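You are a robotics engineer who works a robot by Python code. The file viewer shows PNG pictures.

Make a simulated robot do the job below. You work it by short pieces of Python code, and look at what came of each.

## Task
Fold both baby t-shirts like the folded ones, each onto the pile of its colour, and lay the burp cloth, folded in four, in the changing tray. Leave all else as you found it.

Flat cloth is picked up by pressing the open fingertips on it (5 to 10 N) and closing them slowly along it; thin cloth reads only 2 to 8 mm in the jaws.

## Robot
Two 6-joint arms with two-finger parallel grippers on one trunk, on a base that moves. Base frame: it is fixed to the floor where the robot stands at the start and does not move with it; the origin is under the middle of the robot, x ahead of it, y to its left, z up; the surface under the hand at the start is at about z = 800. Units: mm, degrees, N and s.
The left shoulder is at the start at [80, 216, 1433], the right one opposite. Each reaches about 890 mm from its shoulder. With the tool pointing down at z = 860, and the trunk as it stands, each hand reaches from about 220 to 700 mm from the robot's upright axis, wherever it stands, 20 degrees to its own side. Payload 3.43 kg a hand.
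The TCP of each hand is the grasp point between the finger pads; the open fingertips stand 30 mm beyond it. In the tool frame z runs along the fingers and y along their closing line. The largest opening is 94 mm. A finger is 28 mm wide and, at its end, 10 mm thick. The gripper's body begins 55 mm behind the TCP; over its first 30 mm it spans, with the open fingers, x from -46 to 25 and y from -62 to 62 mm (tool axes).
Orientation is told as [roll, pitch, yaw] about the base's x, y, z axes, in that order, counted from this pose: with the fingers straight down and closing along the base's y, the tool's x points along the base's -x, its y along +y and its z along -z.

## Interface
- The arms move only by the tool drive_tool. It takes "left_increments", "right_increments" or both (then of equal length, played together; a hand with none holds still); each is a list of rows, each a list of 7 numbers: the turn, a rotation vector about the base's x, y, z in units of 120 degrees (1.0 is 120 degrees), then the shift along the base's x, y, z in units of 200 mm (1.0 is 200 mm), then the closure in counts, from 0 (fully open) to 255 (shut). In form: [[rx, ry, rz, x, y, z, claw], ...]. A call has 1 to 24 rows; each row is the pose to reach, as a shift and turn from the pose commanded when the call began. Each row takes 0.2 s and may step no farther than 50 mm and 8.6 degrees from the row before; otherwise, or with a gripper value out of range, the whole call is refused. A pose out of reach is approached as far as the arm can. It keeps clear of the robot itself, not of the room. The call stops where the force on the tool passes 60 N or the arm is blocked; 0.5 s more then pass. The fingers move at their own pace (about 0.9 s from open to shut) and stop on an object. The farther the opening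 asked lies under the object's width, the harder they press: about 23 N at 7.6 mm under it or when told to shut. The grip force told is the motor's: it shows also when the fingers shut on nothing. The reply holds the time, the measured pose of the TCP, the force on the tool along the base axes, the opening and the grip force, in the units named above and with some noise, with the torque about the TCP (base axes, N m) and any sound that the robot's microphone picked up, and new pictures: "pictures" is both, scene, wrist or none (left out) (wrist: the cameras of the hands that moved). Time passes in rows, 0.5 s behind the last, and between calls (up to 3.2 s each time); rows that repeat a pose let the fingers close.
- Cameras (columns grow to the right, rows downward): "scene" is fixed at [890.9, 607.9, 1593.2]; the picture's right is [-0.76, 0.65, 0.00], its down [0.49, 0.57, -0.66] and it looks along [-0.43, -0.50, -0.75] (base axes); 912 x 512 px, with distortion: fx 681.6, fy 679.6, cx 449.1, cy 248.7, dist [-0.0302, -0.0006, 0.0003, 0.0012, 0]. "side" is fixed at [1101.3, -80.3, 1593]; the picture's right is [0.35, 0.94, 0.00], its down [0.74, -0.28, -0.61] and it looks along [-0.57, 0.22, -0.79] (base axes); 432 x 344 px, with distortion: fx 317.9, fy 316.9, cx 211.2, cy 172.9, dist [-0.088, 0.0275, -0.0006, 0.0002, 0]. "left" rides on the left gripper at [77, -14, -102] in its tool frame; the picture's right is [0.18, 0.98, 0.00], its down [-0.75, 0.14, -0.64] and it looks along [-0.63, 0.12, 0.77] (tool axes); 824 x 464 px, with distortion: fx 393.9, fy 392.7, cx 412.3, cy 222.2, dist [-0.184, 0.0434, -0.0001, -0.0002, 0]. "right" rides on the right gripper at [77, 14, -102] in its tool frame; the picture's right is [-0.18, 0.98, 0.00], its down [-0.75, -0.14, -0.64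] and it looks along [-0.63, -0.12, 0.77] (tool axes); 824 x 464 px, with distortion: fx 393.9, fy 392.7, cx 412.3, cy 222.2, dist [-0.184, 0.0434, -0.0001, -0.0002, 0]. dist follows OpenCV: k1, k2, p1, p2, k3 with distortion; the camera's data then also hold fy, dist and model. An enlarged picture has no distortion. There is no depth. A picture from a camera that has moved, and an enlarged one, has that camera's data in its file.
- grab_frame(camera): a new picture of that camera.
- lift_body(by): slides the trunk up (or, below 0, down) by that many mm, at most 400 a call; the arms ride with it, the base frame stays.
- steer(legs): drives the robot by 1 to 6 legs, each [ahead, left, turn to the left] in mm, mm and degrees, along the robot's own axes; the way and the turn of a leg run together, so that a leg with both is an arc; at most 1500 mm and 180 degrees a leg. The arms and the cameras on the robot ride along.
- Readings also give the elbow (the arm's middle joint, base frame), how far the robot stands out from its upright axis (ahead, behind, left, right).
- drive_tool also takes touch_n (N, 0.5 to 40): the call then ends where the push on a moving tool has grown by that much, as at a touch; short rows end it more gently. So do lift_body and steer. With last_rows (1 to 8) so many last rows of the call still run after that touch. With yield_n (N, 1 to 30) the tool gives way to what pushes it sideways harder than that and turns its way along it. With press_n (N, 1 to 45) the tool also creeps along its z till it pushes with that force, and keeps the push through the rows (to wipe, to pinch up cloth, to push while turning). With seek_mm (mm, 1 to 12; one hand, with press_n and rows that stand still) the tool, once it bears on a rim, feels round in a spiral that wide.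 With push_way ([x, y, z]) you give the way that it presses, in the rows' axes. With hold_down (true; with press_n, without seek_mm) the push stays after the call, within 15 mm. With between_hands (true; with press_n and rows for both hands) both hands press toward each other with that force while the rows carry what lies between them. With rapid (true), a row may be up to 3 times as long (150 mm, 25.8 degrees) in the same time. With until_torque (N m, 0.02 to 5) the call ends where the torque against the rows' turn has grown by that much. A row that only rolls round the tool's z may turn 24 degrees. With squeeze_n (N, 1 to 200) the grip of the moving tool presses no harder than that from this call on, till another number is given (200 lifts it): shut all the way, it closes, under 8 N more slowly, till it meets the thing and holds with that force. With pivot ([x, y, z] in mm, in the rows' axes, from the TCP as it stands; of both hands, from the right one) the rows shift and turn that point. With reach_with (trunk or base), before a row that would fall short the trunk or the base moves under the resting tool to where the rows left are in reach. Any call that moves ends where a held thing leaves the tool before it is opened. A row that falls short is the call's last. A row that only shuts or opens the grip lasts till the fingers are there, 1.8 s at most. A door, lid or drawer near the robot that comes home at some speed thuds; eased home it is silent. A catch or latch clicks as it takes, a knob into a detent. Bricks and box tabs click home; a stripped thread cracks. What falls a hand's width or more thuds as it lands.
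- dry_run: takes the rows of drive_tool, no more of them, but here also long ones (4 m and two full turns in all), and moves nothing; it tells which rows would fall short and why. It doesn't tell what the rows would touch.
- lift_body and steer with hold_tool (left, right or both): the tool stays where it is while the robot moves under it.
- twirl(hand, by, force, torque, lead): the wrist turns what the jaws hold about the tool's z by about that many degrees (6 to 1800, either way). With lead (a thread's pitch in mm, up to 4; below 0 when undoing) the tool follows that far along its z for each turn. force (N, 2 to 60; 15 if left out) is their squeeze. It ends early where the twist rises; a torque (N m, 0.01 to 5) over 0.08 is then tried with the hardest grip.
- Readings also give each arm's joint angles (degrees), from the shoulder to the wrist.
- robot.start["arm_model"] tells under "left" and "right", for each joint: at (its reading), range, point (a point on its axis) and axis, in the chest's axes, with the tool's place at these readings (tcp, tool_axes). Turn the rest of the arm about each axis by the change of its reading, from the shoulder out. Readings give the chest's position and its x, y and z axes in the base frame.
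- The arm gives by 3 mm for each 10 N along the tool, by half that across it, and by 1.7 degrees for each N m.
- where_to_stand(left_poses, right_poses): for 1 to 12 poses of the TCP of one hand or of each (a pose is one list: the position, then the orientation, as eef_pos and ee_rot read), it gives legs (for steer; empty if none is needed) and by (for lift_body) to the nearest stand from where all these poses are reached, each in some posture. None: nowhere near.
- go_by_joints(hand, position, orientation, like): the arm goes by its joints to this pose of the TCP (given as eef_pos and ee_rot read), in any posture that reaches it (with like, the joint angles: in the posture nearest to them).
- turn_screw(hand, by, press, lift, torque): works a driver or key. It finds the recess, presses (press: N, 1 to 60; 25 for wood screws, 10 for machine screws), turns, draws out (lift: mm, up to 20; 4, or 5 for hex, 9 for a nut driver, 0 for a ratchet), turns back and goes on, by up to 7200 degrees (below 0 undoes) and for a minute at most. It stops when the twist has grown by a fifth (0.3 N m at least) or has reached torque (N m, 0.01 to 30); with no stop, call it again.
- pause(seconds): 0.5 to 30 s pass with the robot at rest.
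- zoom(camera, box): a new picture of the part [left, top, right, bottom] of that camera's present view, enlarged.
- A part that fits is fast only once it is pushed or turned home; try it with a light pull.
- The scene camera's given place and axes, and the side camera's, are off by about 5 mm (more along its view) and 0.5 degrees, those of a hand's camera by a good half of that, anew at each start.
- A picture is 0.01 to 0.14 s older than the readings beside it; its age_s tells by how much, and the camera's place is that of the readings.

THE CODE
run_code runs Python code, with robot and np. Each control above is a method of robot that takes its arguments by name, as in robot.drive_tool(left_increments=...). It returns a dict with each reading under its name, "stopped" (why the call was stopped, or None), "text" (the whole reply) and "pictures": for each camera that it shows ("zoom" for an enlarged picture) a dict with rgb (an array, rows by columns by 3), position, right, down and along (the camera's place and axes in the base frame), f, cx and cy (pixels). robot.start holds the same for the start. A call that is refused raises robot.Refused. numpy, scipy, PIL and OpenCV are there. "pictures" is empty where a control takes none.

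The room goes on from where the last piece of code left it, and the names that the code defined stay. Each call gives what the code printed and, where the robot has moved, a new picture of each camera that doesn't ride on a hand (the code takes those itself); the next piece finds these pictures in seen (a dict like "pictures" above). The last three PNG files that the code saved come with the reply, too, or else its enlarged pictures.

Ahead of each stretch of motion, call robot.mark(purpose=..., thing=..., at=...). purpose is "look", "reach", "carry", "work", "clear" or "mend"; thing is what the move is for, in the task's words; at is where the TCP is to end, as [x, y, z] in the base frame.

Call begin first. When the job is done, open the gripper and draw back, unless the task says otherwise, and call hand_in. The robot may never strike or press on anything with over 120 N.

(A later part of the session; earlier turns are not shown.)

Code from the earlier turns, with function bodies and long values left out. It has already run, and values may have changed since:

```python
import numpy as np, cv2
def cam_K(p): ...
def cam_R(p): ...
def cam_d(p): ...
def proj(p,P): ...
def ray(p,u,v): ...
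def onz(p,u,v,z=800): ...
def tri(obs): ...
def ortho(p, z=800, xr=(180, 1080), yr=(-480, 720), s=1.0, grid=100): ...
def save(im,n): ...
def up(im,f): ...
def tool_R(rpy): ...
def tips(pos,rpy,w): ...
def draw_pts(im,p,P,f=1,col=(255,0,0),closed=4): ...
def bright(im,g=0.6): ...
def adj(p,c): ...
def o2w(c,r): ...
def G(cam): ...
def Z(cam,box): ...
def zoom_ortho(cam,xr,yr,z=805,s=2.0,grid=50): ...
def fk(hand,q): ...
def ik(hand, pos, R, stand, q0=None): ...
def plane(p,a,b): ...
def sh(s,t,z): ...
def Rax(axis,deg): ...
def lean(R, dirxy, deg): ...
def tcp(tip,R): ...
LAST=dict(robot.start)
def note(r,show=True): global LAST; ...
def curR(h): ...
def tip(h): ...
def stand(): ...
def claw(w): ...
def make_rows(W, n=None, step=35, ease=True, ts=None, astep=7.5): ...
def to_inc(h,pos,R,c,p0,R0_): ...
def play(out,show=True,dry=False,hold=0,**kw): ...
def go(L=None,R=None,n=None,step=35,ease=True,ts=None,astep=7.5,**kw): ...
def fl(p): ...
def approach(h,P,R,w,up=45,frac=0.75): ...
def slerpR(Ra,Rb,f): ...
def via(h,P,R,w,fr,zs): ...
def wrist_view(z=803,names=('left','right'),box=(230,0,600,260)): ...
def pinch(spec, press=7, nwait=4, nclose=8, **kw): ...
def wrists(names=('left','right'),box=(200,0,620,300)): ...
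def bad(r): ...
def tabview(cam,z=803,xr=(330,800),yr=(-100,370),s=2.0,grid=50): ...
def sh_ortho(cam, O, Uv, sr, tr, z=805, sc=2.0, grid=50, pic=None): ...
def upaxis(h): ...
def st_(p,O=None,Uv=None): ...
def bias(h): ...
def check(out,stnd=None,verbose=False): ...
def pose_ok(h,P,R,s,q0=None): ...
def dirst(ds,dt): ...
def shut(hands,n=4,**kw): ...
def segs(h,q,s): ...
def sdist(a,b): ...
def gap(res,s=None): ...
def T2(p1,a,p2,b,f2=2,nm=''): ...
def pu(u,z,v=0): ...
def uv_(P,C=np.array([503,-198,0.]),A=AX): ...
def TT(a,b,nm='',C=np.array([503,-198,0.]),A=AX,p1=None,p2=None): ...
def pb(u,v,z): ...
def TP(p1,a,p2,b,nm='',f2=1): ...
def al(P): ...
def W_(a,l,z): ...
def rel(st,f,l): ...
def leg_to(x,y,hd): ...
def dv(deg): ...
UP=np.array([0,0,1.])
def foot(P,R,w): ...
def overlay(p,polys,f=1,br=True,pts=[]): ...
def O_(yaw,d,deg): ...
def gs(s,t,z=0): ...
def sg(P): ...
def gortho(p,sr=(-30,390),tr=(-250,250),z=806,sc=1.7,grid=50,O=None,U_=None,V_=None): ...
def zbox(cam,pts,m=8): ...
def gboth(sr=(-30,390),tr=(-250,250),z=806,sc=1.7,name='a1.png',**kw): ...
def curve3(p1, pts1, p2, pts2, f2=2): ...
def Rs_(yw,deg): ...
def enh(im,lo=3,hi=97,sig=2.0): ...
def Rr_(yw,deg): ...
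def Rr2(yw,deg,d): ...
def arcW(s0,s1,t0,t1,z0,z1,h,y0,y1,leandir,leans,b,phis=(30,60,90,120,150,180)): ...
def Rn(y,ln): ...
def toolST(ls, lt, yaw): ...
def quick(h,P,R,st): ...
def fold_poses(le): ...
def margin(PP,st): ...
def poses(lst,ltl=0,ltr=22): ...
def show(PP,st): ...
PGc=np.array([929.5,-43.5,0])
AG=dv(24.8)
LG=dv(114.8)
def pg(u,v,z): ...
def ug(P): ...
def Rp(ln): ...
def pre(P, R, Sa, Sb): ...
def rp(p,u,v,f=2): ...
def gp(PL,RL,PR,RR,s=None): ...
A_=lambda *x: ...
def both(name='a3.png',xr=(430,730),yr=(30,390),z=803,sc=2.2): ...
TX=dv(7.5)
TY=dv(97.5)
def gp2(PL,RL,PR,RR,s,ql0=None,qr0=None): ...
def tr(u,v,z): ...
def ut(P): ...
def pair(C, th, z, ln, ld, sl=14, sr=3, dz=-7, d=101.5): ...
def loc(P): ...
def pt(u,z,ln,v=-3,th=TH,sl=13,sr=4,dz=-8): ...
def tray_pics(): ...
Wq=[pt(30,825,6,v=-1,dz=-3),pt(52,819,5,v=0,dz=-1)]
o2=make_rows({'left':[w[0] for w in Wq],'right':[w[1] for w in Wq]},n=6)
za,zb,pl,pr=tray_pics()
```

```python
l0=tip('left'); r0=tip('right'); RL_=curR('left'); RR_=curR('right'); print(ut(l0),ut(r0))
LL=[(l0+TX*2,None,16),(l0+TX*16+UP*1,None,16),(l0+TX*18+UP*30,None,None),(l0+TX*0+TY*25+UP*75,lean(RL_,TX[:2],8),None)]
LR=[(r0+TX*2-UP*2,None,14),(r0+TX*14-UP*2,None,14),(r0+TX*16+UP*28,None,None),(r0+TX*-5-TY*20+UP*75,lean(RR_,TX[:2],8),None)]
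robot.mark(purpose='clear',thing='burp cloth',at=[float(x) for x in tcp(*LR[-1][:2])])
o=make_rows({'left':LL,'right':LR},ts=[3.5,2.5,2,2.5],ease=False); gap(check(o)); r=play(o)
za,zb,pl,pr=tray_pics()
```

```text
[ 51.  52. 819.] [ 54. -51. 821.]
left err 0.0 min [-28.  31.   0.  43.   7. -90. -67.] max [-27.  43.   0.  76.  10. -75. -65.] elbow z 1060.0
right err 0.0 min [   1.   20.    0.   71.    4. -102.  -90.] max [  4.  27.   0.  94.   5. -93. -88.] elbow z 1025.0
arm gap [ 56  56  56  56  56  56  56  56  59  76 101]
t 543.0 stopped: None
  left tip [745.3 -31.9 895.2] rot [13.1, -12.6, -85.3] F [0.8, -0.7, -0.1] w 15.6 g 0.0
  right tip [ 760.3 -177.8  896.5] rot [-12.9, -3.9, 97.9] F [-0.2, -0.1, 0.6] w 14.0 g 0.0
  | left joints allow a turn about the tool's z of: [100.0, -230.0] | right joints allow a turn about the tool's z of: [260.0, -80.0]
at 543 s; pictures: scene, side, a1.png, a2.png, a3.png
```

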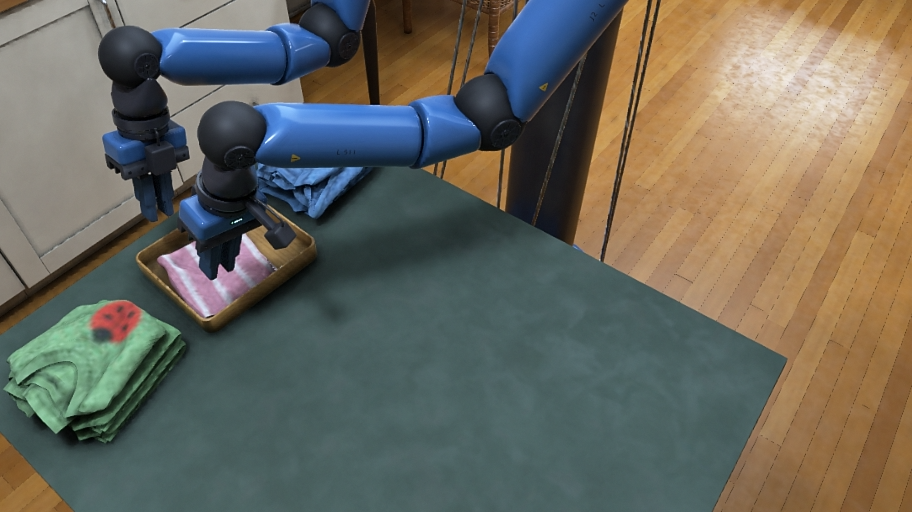

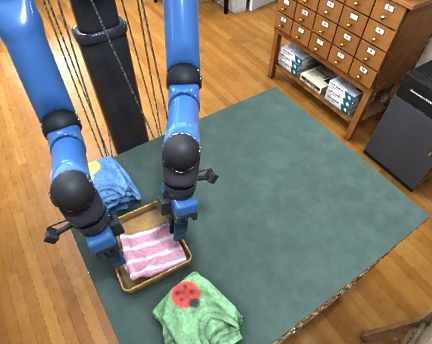

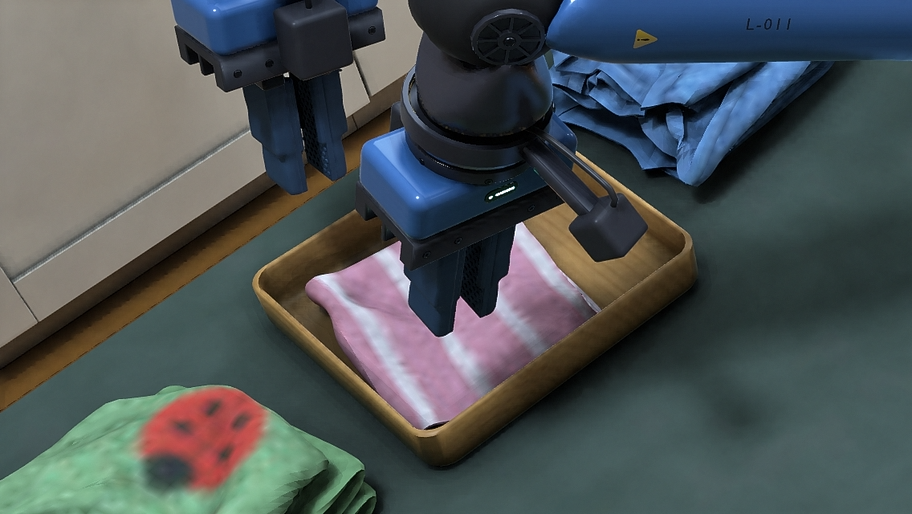

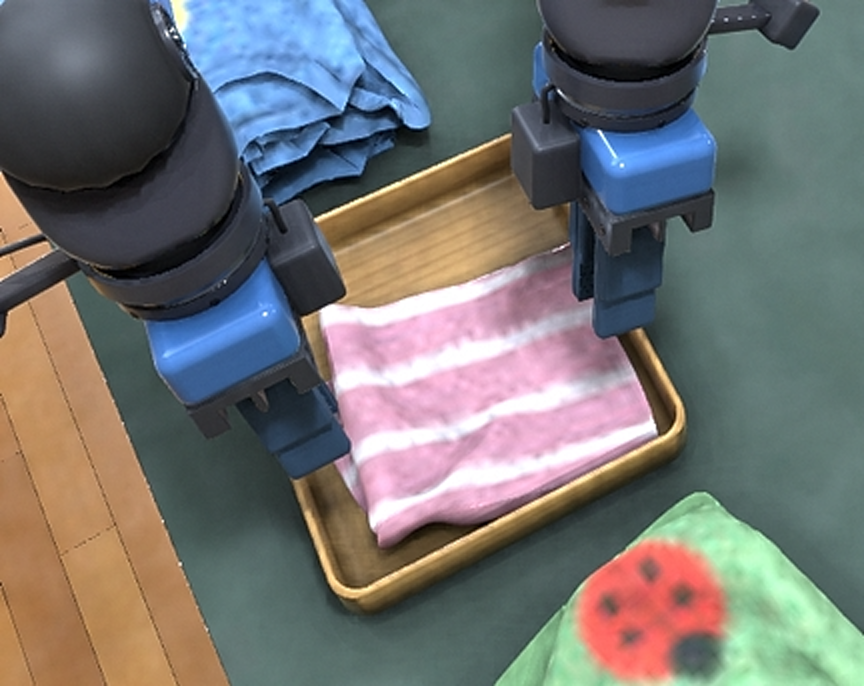

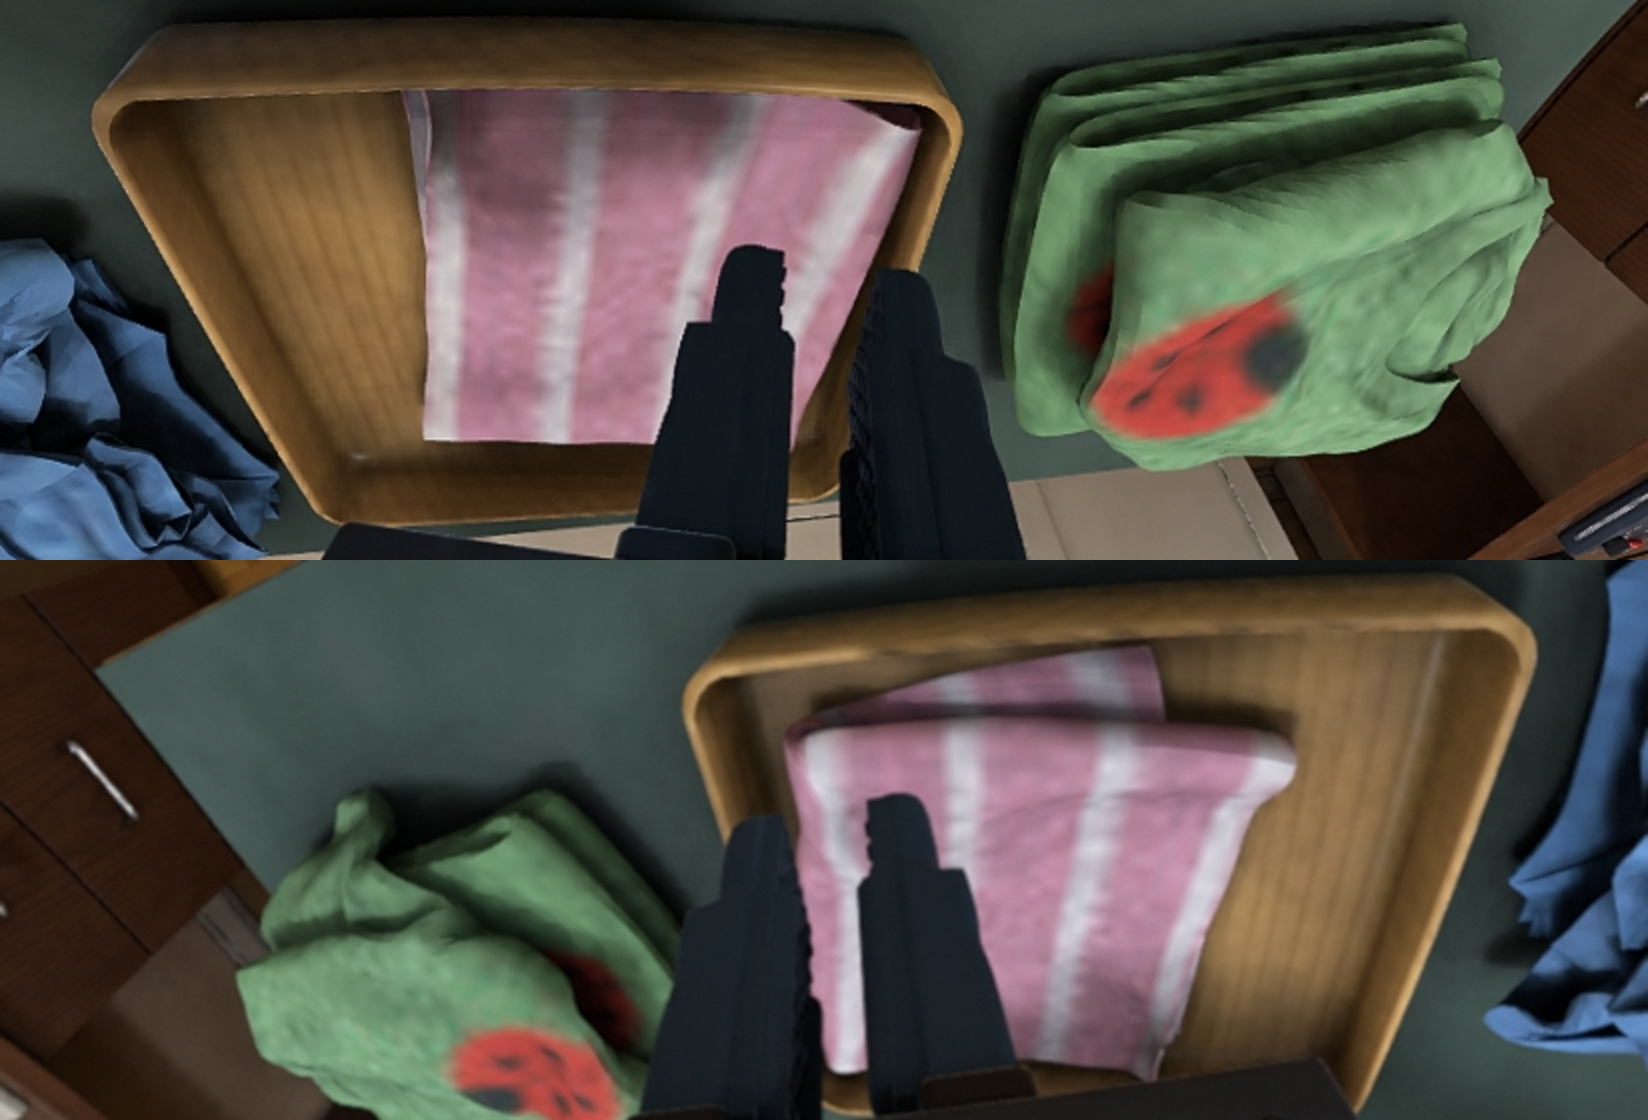

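```python
p=tray_pics()
print(tip('left'),tip('right'))
print(stand())
```

```text
[745.29895009 -31.89541088 895.18441583] [ 760.26056888 -177.80938099  896.52488243]
(136.5, -49.8, 9.6, 1352.3)
at 543 s; pictures: a1.png, a2.png, a3.png
```

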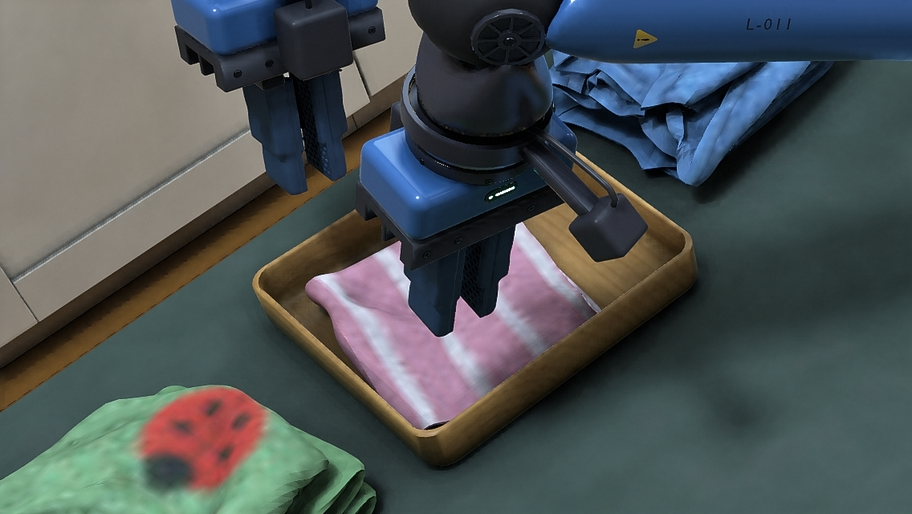

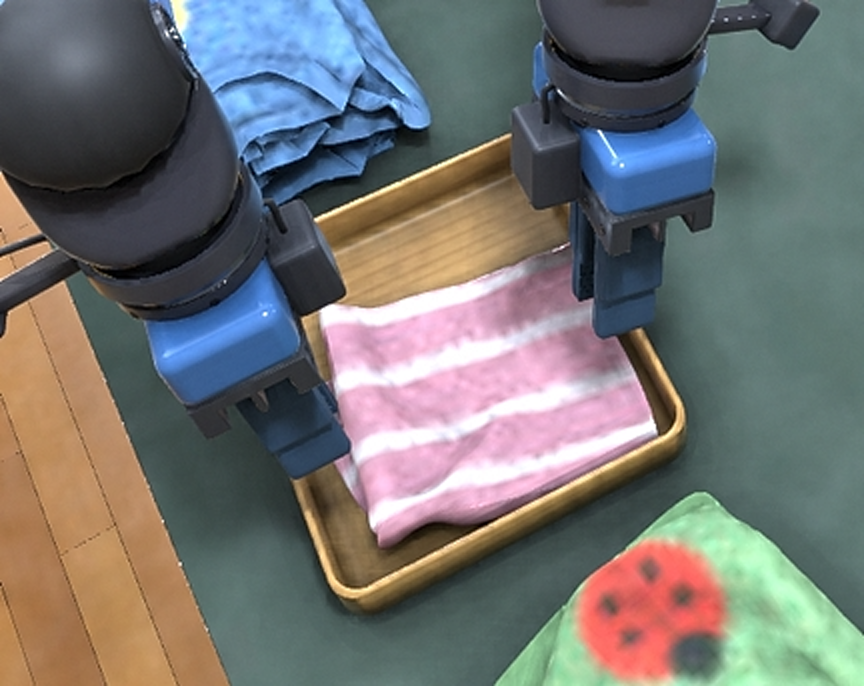

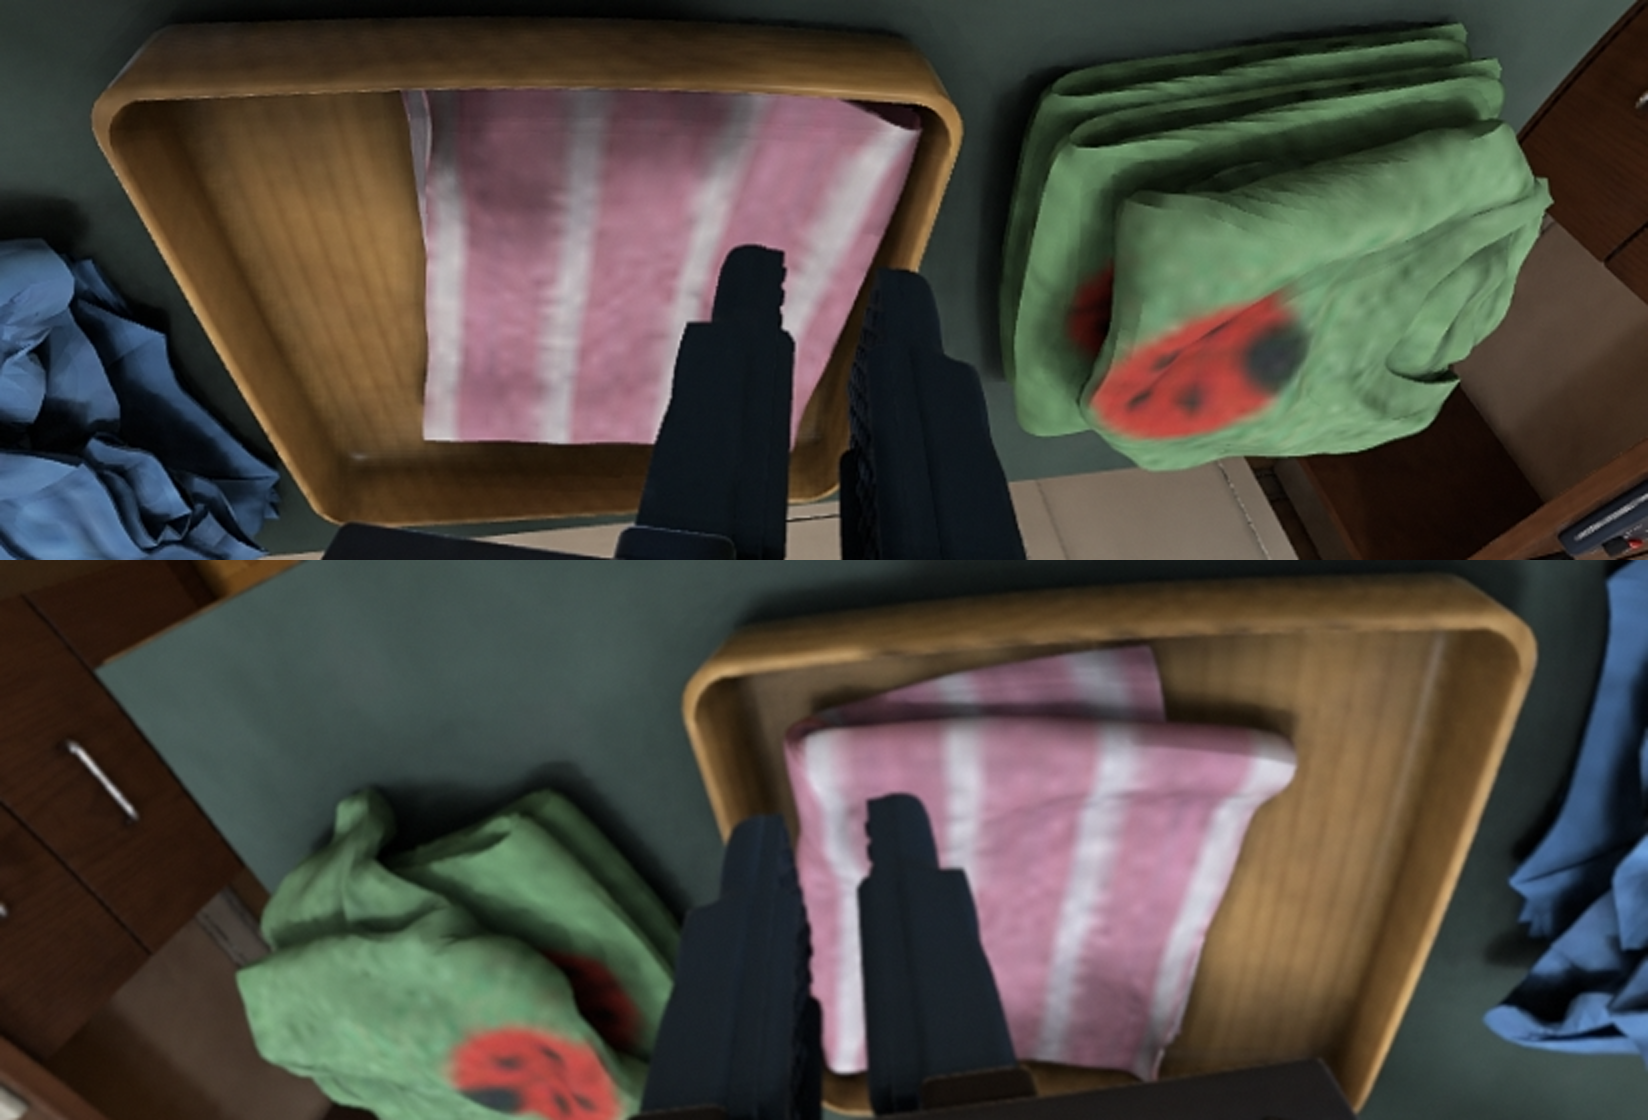

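```python
import inspect
s=G('scene'); d=G('side')
save(s['rgb'],'a1.png') if False else None
from PIL import Image
Image.fromarray(s['rgb']).save('a1.png')
Image.fromarray(d['rgb']).resize((864,688)).save('a2.png')
```

```text
at 543 s; pictures: a1.png, a2.png
```

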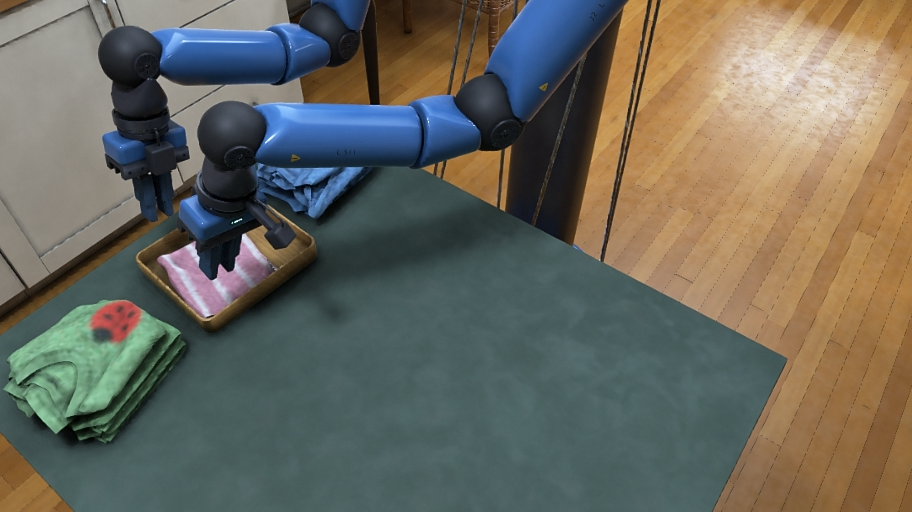

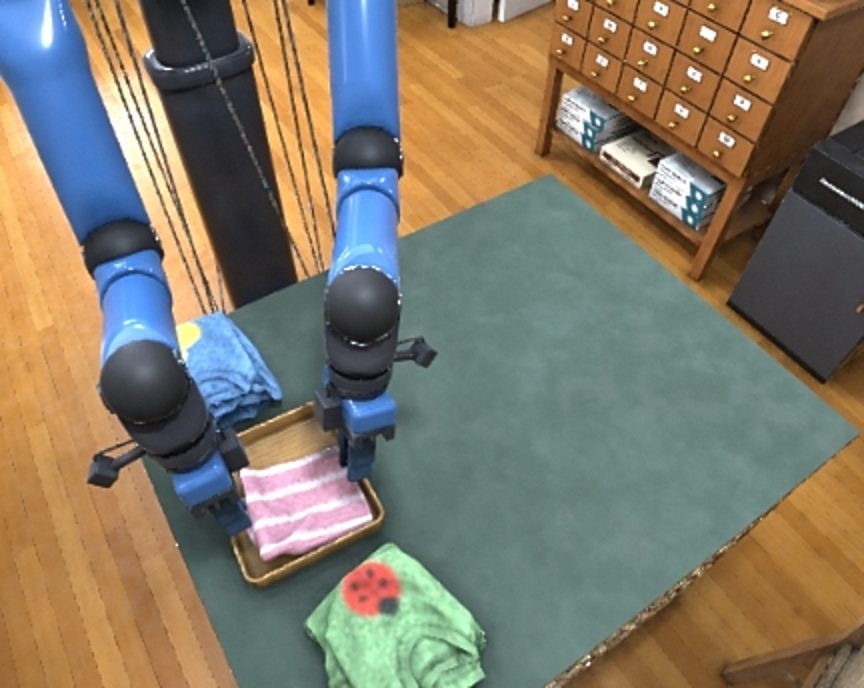

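```python
pts=[pg(u,v,z) for u in (-130,130) for v in (-130,130) for z in (800,880)]
a=Z('scene',zbox('scene',pts,2)); b=Z('side',zbox('side',pts,2))
c=Z('right',[60,60,400,330])
save(a['rgb'],'a1.png'); save(up(b['rgb'],2),'a2.png'); save(c['rgb'],'a3.png')
print(PGc,AG,LG)
```

```text
[929.5 -43.5   0. ] [0.90777748 0.41945208 0.        ] [-0.41945208  0.90777748  0.        ]
at 543 s; pictures: a1.png, a2.png, a3.png
```

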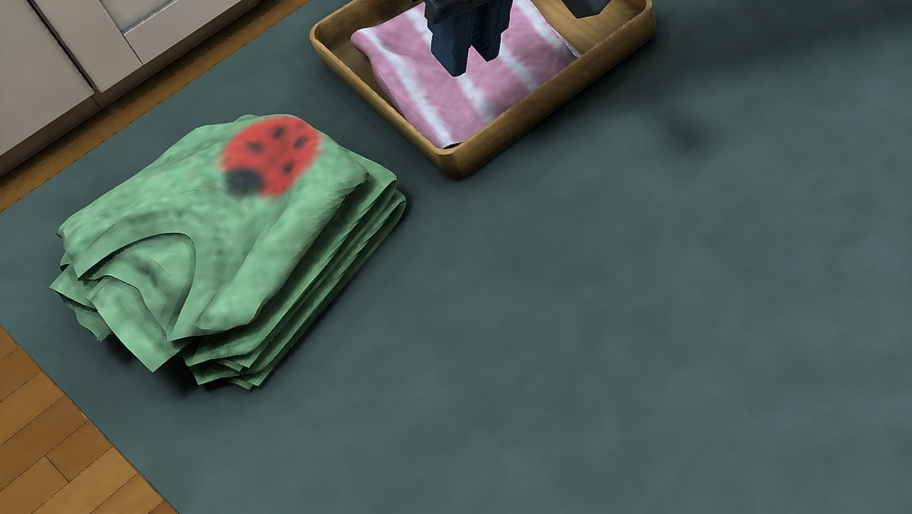

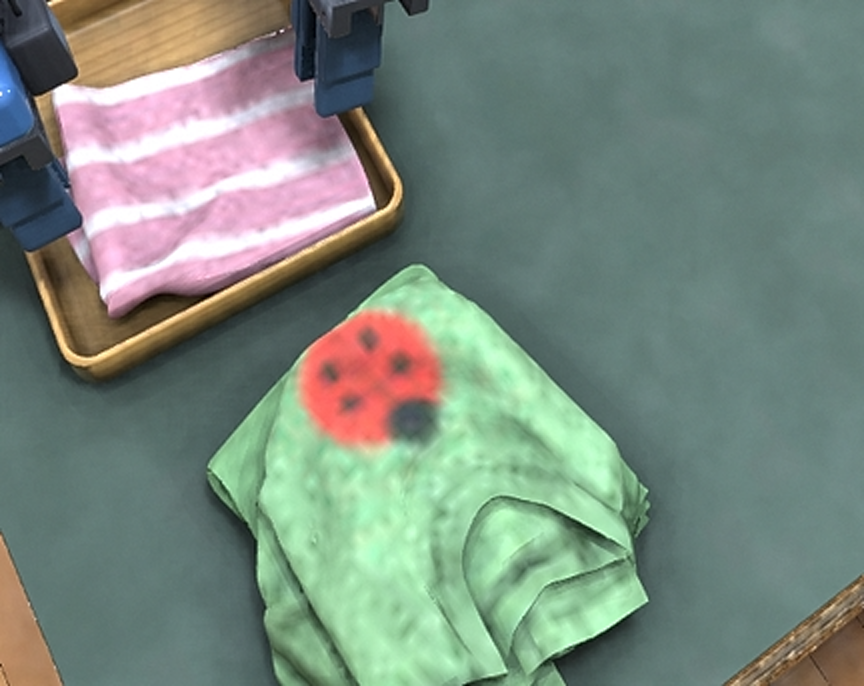

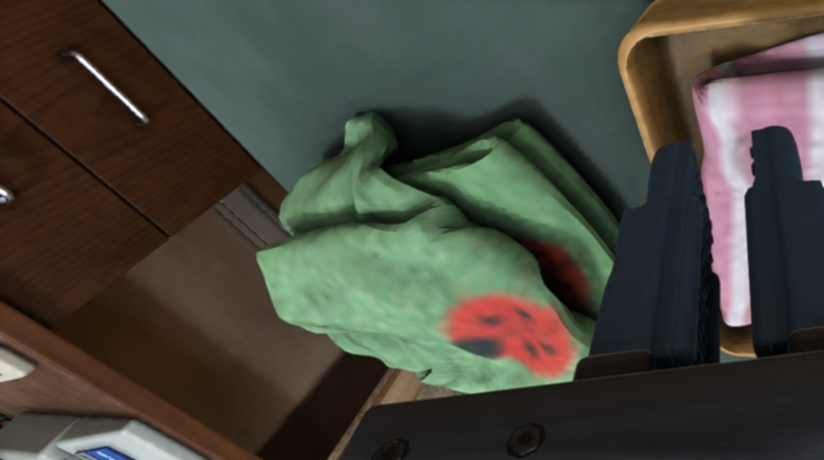

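```python
l=G('left'); r_=G('right')
kw=dict(O=PGc,U_=AG,V_=LG)
ims=[]
for z in (865,835):
    ims.append(np.hstack([gortho(p_,(-160,180),(-180,160),z,1.5,**kw) for p_ in (a,b,c)]))
save(np.vstack(ims),'a1.png')
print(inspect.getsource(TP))
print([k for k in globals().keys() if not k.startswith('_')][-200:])
```

```text
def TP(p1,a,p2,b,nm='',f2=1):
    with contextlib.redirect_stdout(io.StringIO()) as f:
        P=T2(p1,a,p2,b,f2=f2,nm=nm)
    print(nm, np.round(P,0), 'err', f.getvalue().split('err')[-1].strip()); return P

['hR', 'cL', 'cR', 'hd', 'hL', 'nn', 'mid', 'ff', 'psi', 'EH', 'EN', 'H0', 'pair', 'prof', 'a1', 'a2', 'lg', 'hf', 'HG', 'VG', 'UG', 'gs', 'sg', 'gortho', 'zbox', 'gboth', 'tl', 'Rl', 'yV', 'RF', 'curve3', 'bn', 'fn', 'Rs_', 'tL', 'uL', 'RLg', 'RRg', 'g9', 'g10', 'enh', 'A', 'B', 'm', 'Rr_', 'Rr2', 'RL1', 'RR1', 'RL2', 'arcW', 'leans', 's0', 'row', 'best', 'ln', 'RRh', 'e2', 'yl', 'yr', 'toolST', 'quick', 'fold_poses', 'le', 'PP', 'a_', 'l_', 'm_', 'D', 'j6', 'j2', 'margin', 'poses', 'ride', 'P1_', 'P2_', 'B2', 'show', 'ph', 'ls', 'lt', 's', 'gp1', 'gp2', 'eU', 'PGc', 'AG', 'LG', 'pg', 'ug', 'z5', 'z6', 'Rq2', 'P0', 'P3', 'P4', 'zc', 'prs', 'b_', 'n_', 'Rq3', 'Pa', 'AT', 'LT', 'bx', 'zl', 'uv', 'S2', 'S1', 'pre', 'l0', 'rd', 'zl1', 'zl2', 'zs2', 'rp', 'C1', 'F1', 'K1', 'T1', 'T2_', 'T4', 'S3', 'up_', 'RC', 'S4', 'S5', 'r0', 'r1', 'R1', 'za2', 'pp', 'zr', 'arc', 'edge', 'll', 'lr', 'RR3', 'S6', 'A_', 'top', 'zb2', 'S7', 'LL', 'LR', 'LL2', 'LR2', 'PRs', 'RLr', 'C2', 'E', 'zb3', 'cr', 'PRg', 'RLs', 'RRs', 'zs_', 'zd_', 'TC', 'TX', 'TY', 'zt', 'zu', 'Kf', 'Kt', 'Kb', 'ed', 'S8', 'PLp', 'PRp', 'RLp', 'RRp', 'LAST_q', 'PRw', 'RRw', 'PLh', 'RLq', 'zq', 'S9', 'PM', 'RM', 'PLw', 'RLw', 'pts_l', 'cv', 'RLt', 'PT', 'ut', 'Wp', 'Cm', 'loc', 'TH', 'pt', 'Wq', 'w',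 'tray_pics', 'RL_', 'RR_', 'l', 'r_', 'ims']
at 543 s; pictures: a1.png
```

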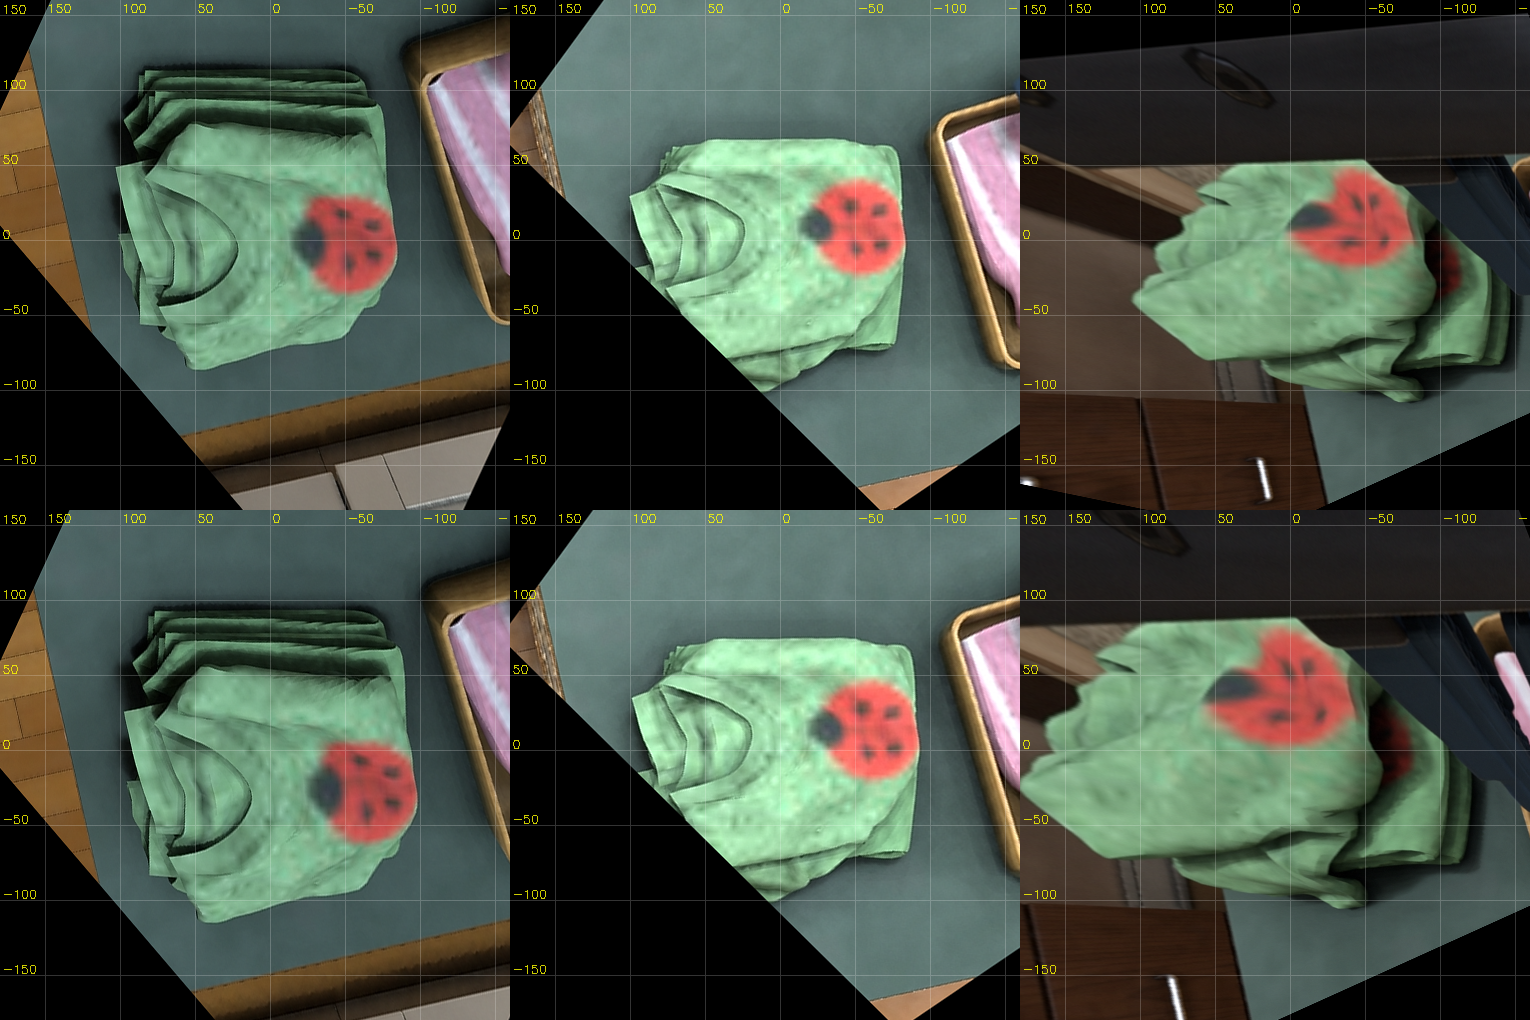

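```python
c2=Z('right',[150,100,310,220])
b2=Z('side',[140,285,215,344])
a2_=Z('scene',[0,290,140,420])
save(c2['rgb'],'a1.png'); save(up(b2['rgb'],2),'a2.png'); save(a2_['rgb'],'a3.png')
```

```text
at 543 s; pictures: a1.png, a2.png, a3.png
```

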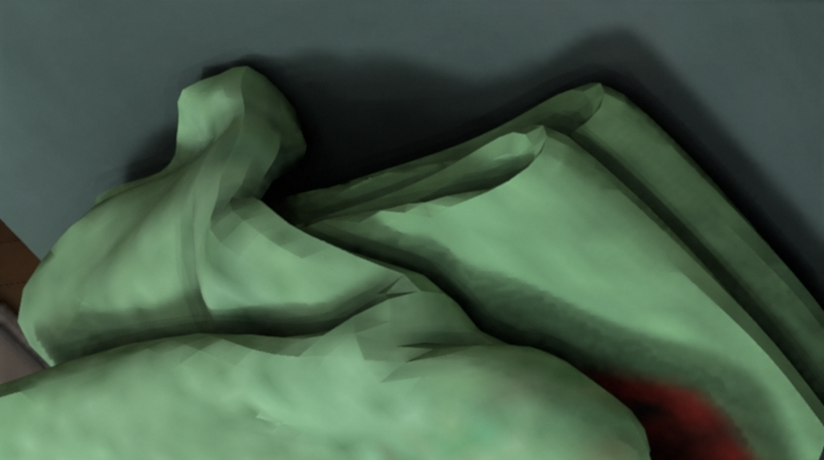

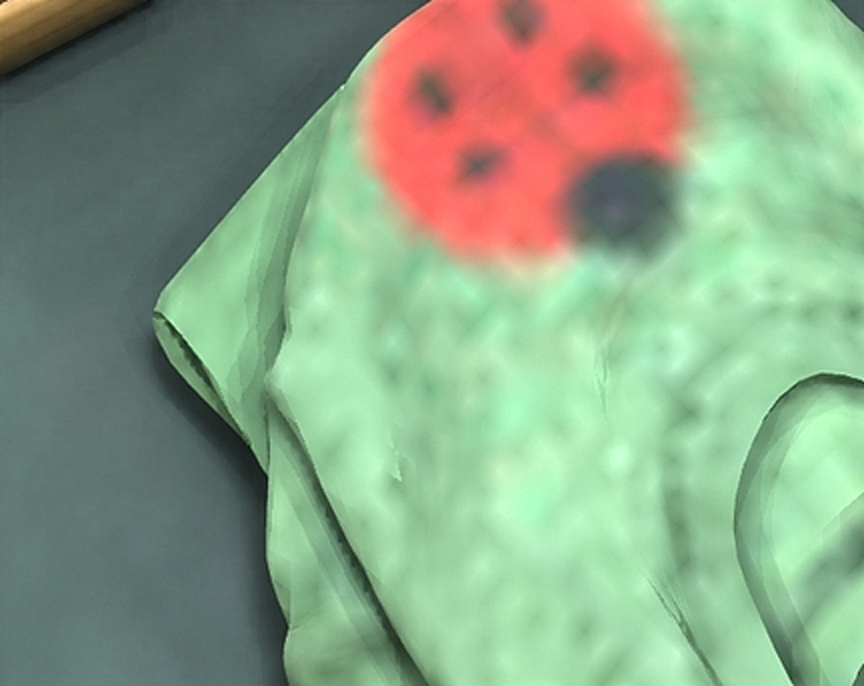

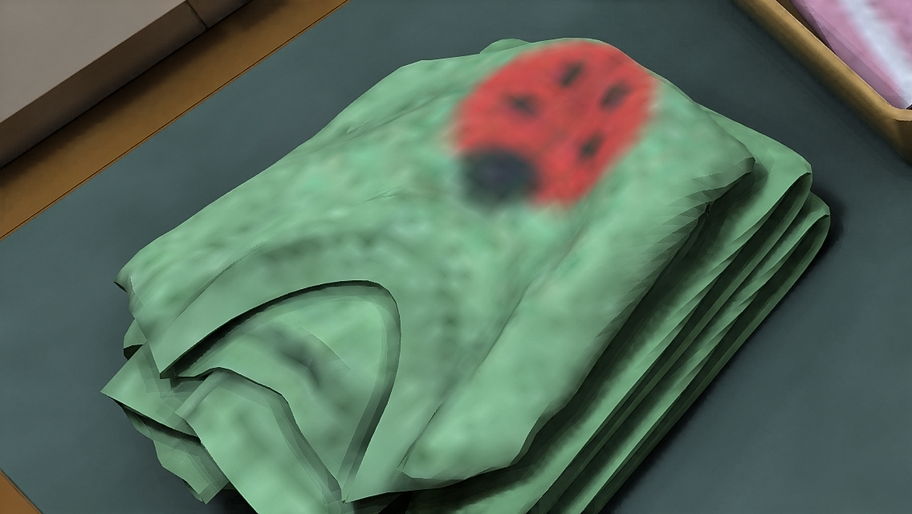

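```python
print({k:v for k,v in LAST.items() if k not in('text',)})
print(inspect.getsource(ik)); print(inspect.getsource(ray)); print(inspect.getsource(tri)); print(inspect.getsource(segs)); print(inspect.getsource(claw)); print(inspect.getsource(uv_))
for nm in 'S1 S2 S3 S4 S5 S6 S7 S8 S9 B2'.split(): print(nm,globals().get(nm))
for nm,px in dict(nub=(245,68),nub2=(180,90),nub3=(305,150),far=(20,320),far2=(100,195),ridge=(205,300),near=(410,275),pilecorner=(600,85),pc2=(545,127)).items():
    print(nm,[ (z,np.round(ug(onz(c2,*px,z=z)),0).tolist()) for z in (803,815,830,845,860)])
print(ug(c2['position']),c2['position'])
```

```text
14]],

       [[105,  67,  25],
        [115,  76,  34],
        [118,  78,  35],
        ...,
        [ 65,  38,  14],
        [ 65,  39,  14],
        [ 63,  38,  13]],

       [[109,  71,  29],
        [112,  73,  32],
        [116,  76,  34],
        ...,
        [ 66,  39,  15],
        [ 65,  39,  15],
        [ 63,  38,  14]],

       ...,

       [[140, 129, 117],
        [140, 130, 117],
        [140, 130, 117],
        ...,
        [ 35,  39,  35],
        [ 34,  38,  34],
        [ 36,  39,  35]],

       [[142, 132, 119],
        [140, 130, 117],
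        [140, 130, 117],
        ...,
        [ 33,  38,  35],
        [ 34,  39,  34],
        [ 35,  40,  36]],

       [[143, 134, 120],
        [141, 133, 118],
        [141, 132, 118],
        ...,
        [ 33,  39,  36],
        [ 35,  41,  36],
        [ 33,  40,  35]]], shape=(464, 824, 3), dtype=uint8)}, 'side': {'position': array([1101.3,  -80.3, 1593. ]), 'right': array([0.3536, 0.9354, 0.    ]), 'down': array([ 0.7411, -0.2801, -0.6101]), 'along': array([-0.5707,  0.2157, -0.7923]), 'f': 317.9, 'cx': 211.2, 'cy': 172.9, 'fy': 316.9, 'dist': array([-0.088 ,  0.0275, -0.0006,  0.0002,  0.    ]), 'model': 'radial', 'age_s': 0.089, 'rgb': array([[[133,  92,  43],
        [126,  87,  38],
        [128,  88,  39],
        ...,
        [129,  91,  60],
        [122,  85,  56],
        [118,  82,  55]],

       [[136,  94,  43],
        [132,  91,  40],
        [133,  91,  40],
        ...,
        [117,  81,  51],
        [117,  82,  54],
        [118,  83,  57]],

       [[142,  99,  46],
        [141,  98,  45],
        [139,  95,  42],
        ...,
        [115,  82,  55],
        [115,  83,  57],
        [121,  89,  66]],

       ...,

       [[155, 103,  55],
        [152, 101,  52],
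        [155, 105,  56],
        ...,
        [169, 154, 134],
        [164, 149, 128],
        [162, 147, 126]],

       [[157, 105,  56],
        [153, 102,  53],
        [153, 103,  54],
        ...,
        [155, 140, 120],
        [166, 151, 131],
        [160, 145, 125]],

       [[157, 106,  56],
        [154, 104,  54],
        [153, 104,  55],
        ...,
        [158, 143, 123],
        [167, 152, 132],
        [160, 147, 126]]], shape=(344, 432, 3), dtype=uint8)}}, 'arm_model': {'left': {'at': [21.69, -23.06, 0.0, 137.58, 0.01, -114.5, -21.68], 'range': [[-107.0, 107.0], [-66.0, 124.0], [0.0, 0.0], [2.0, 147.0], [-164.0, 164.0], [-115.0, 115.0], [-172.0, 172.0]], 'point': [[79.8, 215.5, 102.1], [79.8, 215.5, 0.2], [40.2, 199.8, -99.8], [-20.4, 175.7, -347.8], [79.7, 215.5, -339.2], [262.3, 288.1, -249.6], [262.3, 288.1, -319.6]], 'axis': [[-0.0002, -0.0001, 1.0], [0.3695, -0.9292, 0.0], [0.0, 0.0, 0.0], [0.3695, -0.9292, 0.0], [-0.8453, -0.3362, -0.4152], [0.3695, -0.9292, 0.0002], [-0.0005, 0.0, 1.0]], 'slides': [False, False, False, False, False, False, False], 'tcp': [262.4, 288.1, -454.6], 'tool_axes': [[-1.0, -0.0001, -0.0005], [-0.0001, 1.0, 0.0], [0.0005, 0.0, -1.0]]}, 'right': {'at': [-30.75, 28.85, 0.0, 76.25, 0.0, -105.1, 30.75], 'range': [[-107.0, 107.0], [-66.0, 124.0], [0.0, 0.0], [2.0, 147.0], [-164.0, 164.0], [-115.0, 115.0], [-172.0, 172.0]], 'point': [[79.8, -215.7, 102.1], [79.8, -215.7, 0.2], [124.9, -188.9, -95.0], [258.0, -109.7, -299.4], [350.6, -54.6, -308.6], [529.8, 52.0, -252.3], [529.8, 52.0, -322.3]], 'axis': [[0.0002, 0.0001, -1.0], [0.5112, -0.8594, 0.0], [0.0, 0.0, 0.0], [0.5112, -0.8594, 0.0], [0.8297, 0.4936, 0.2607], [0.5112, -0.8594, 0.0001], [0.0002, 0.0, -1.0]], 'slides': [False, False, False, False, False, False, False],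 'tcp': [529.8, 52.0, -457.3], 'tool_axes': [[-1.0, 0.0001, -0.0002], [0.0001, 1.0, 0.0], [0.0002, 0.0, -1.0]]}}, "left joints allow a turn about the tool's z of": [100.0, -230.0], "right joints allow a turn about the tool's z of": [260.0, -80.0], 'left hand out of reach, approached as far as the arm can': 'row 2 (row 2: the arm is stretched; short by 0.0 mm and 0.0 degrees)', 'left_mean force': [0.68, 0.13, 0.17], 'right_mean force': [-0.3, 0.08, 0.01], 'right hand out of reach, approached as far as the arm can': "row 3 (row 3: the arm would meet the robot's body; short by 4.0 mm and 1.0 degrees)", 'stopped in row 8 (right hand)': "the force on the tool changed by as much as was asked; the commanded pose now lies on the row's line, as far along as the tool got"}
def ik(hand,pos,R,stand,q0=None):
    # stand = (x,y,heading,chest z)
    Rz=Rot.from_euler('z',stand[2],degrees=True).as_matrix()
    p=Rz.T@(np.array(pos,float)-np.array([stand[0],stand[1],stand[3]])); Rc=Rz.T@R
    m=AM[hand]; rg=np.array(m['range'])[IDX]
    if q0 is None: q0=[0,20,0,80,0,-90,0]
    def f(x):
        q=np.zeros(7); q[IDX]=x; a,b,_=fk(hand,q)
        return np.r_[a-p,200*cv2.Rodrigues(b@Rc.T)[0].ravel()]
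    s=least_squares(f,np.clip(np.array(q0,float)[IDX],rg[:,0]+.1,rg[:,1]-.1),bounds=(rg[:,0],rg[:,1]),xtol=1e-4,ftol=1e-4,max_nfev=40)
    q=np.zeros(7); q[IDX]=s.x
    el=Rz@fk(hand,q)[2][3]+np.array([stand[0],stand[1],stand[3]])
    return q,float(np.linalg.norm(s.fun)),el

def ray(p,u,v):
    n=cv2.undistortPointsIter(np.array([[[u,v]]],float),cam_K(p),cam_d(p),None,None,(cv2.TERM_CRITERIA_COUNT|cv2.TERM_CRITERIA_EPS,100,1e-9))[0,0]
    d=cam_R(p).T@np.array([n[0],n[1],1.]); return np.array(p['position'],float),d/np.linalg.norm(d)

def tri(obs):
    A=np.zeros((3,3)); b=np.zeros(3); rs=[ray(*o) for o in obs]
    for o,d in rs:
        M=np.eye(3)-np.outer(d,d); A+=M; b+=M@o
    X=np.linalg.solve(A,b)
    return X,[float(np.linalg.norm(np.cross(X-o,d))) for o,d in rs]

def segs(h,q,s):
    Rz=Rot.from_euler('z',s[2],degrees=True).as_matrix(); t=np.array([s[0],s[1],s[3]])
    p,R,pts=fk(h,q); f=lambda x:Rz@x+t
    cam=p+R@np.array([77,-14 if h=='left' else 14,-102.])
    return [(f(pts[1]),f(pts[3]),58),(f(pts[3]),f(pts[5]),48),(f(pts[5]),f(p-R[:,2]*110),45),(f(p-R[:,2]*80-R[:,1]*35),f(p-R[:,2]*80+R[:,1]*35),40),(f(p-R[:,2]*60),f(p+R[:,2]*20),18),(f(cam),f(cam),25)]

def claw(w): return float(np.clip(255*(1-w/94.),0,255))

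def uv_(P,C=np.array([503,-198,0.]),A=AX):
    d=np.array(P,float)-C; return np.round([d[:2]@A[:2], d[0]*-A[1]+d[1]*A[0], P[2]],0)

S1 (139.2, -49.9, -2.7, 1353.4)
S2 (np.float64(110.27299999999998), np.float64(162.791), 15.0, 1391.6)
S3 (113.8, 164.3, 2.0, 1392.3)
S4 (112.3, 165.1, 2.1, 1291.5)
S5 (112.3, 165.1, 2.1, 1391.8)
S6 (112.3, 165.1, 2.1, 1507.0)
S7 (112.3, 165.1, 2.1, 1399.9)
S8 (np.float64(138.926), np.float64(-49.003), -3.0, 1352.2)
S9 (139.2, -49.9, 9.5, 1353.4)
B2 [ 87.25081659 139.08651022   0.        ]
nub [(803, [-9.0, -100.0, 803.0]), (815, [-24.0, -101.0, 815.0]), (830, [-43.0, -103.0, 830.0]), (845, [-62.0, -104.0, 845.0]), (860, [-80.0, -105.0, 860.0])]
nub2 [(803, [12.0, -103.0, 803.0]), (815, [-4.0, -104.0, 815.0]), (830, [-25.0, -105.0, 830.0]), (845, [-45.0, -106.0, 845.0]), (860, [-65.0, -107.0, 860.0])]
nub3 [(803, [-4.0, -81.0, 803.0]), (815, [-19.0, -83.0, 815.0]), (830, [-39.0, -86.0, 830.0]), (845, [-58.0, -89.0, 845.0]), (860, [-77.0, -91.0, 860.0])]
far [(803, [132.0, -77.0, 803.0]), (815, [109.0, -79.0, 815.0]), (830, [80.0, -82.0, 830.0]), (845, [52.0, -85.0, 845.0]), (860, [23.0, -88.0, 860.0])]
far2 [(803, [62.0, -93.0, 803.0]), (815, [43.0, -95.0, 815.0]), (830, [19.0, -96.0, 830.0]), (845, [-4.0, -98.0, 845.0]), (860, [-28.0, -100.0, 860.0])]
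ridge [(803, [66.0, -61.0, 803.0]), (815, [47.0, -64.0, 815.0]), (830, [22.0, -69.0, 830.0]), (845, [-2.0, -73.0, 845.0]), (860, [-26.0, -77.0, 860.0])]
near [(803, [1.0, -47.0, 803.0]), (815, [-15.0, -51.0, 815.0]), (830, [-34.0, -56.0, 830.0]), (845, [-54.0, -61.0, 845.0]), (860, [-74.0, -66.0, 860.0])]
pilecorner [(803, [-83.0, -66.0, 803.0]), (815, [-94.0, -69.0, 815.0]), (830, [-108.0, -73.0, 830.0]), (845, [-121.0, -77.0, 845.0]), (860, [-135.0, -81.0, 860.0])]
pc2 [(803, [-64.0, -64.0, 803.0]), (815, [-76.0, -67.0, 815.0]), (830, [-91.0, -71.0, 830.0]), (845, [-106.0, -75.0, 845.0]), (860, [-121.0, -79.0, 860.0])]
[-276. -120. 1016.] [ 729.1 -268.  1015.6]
at 543 s; pictures: none, as the robot has not moved
```

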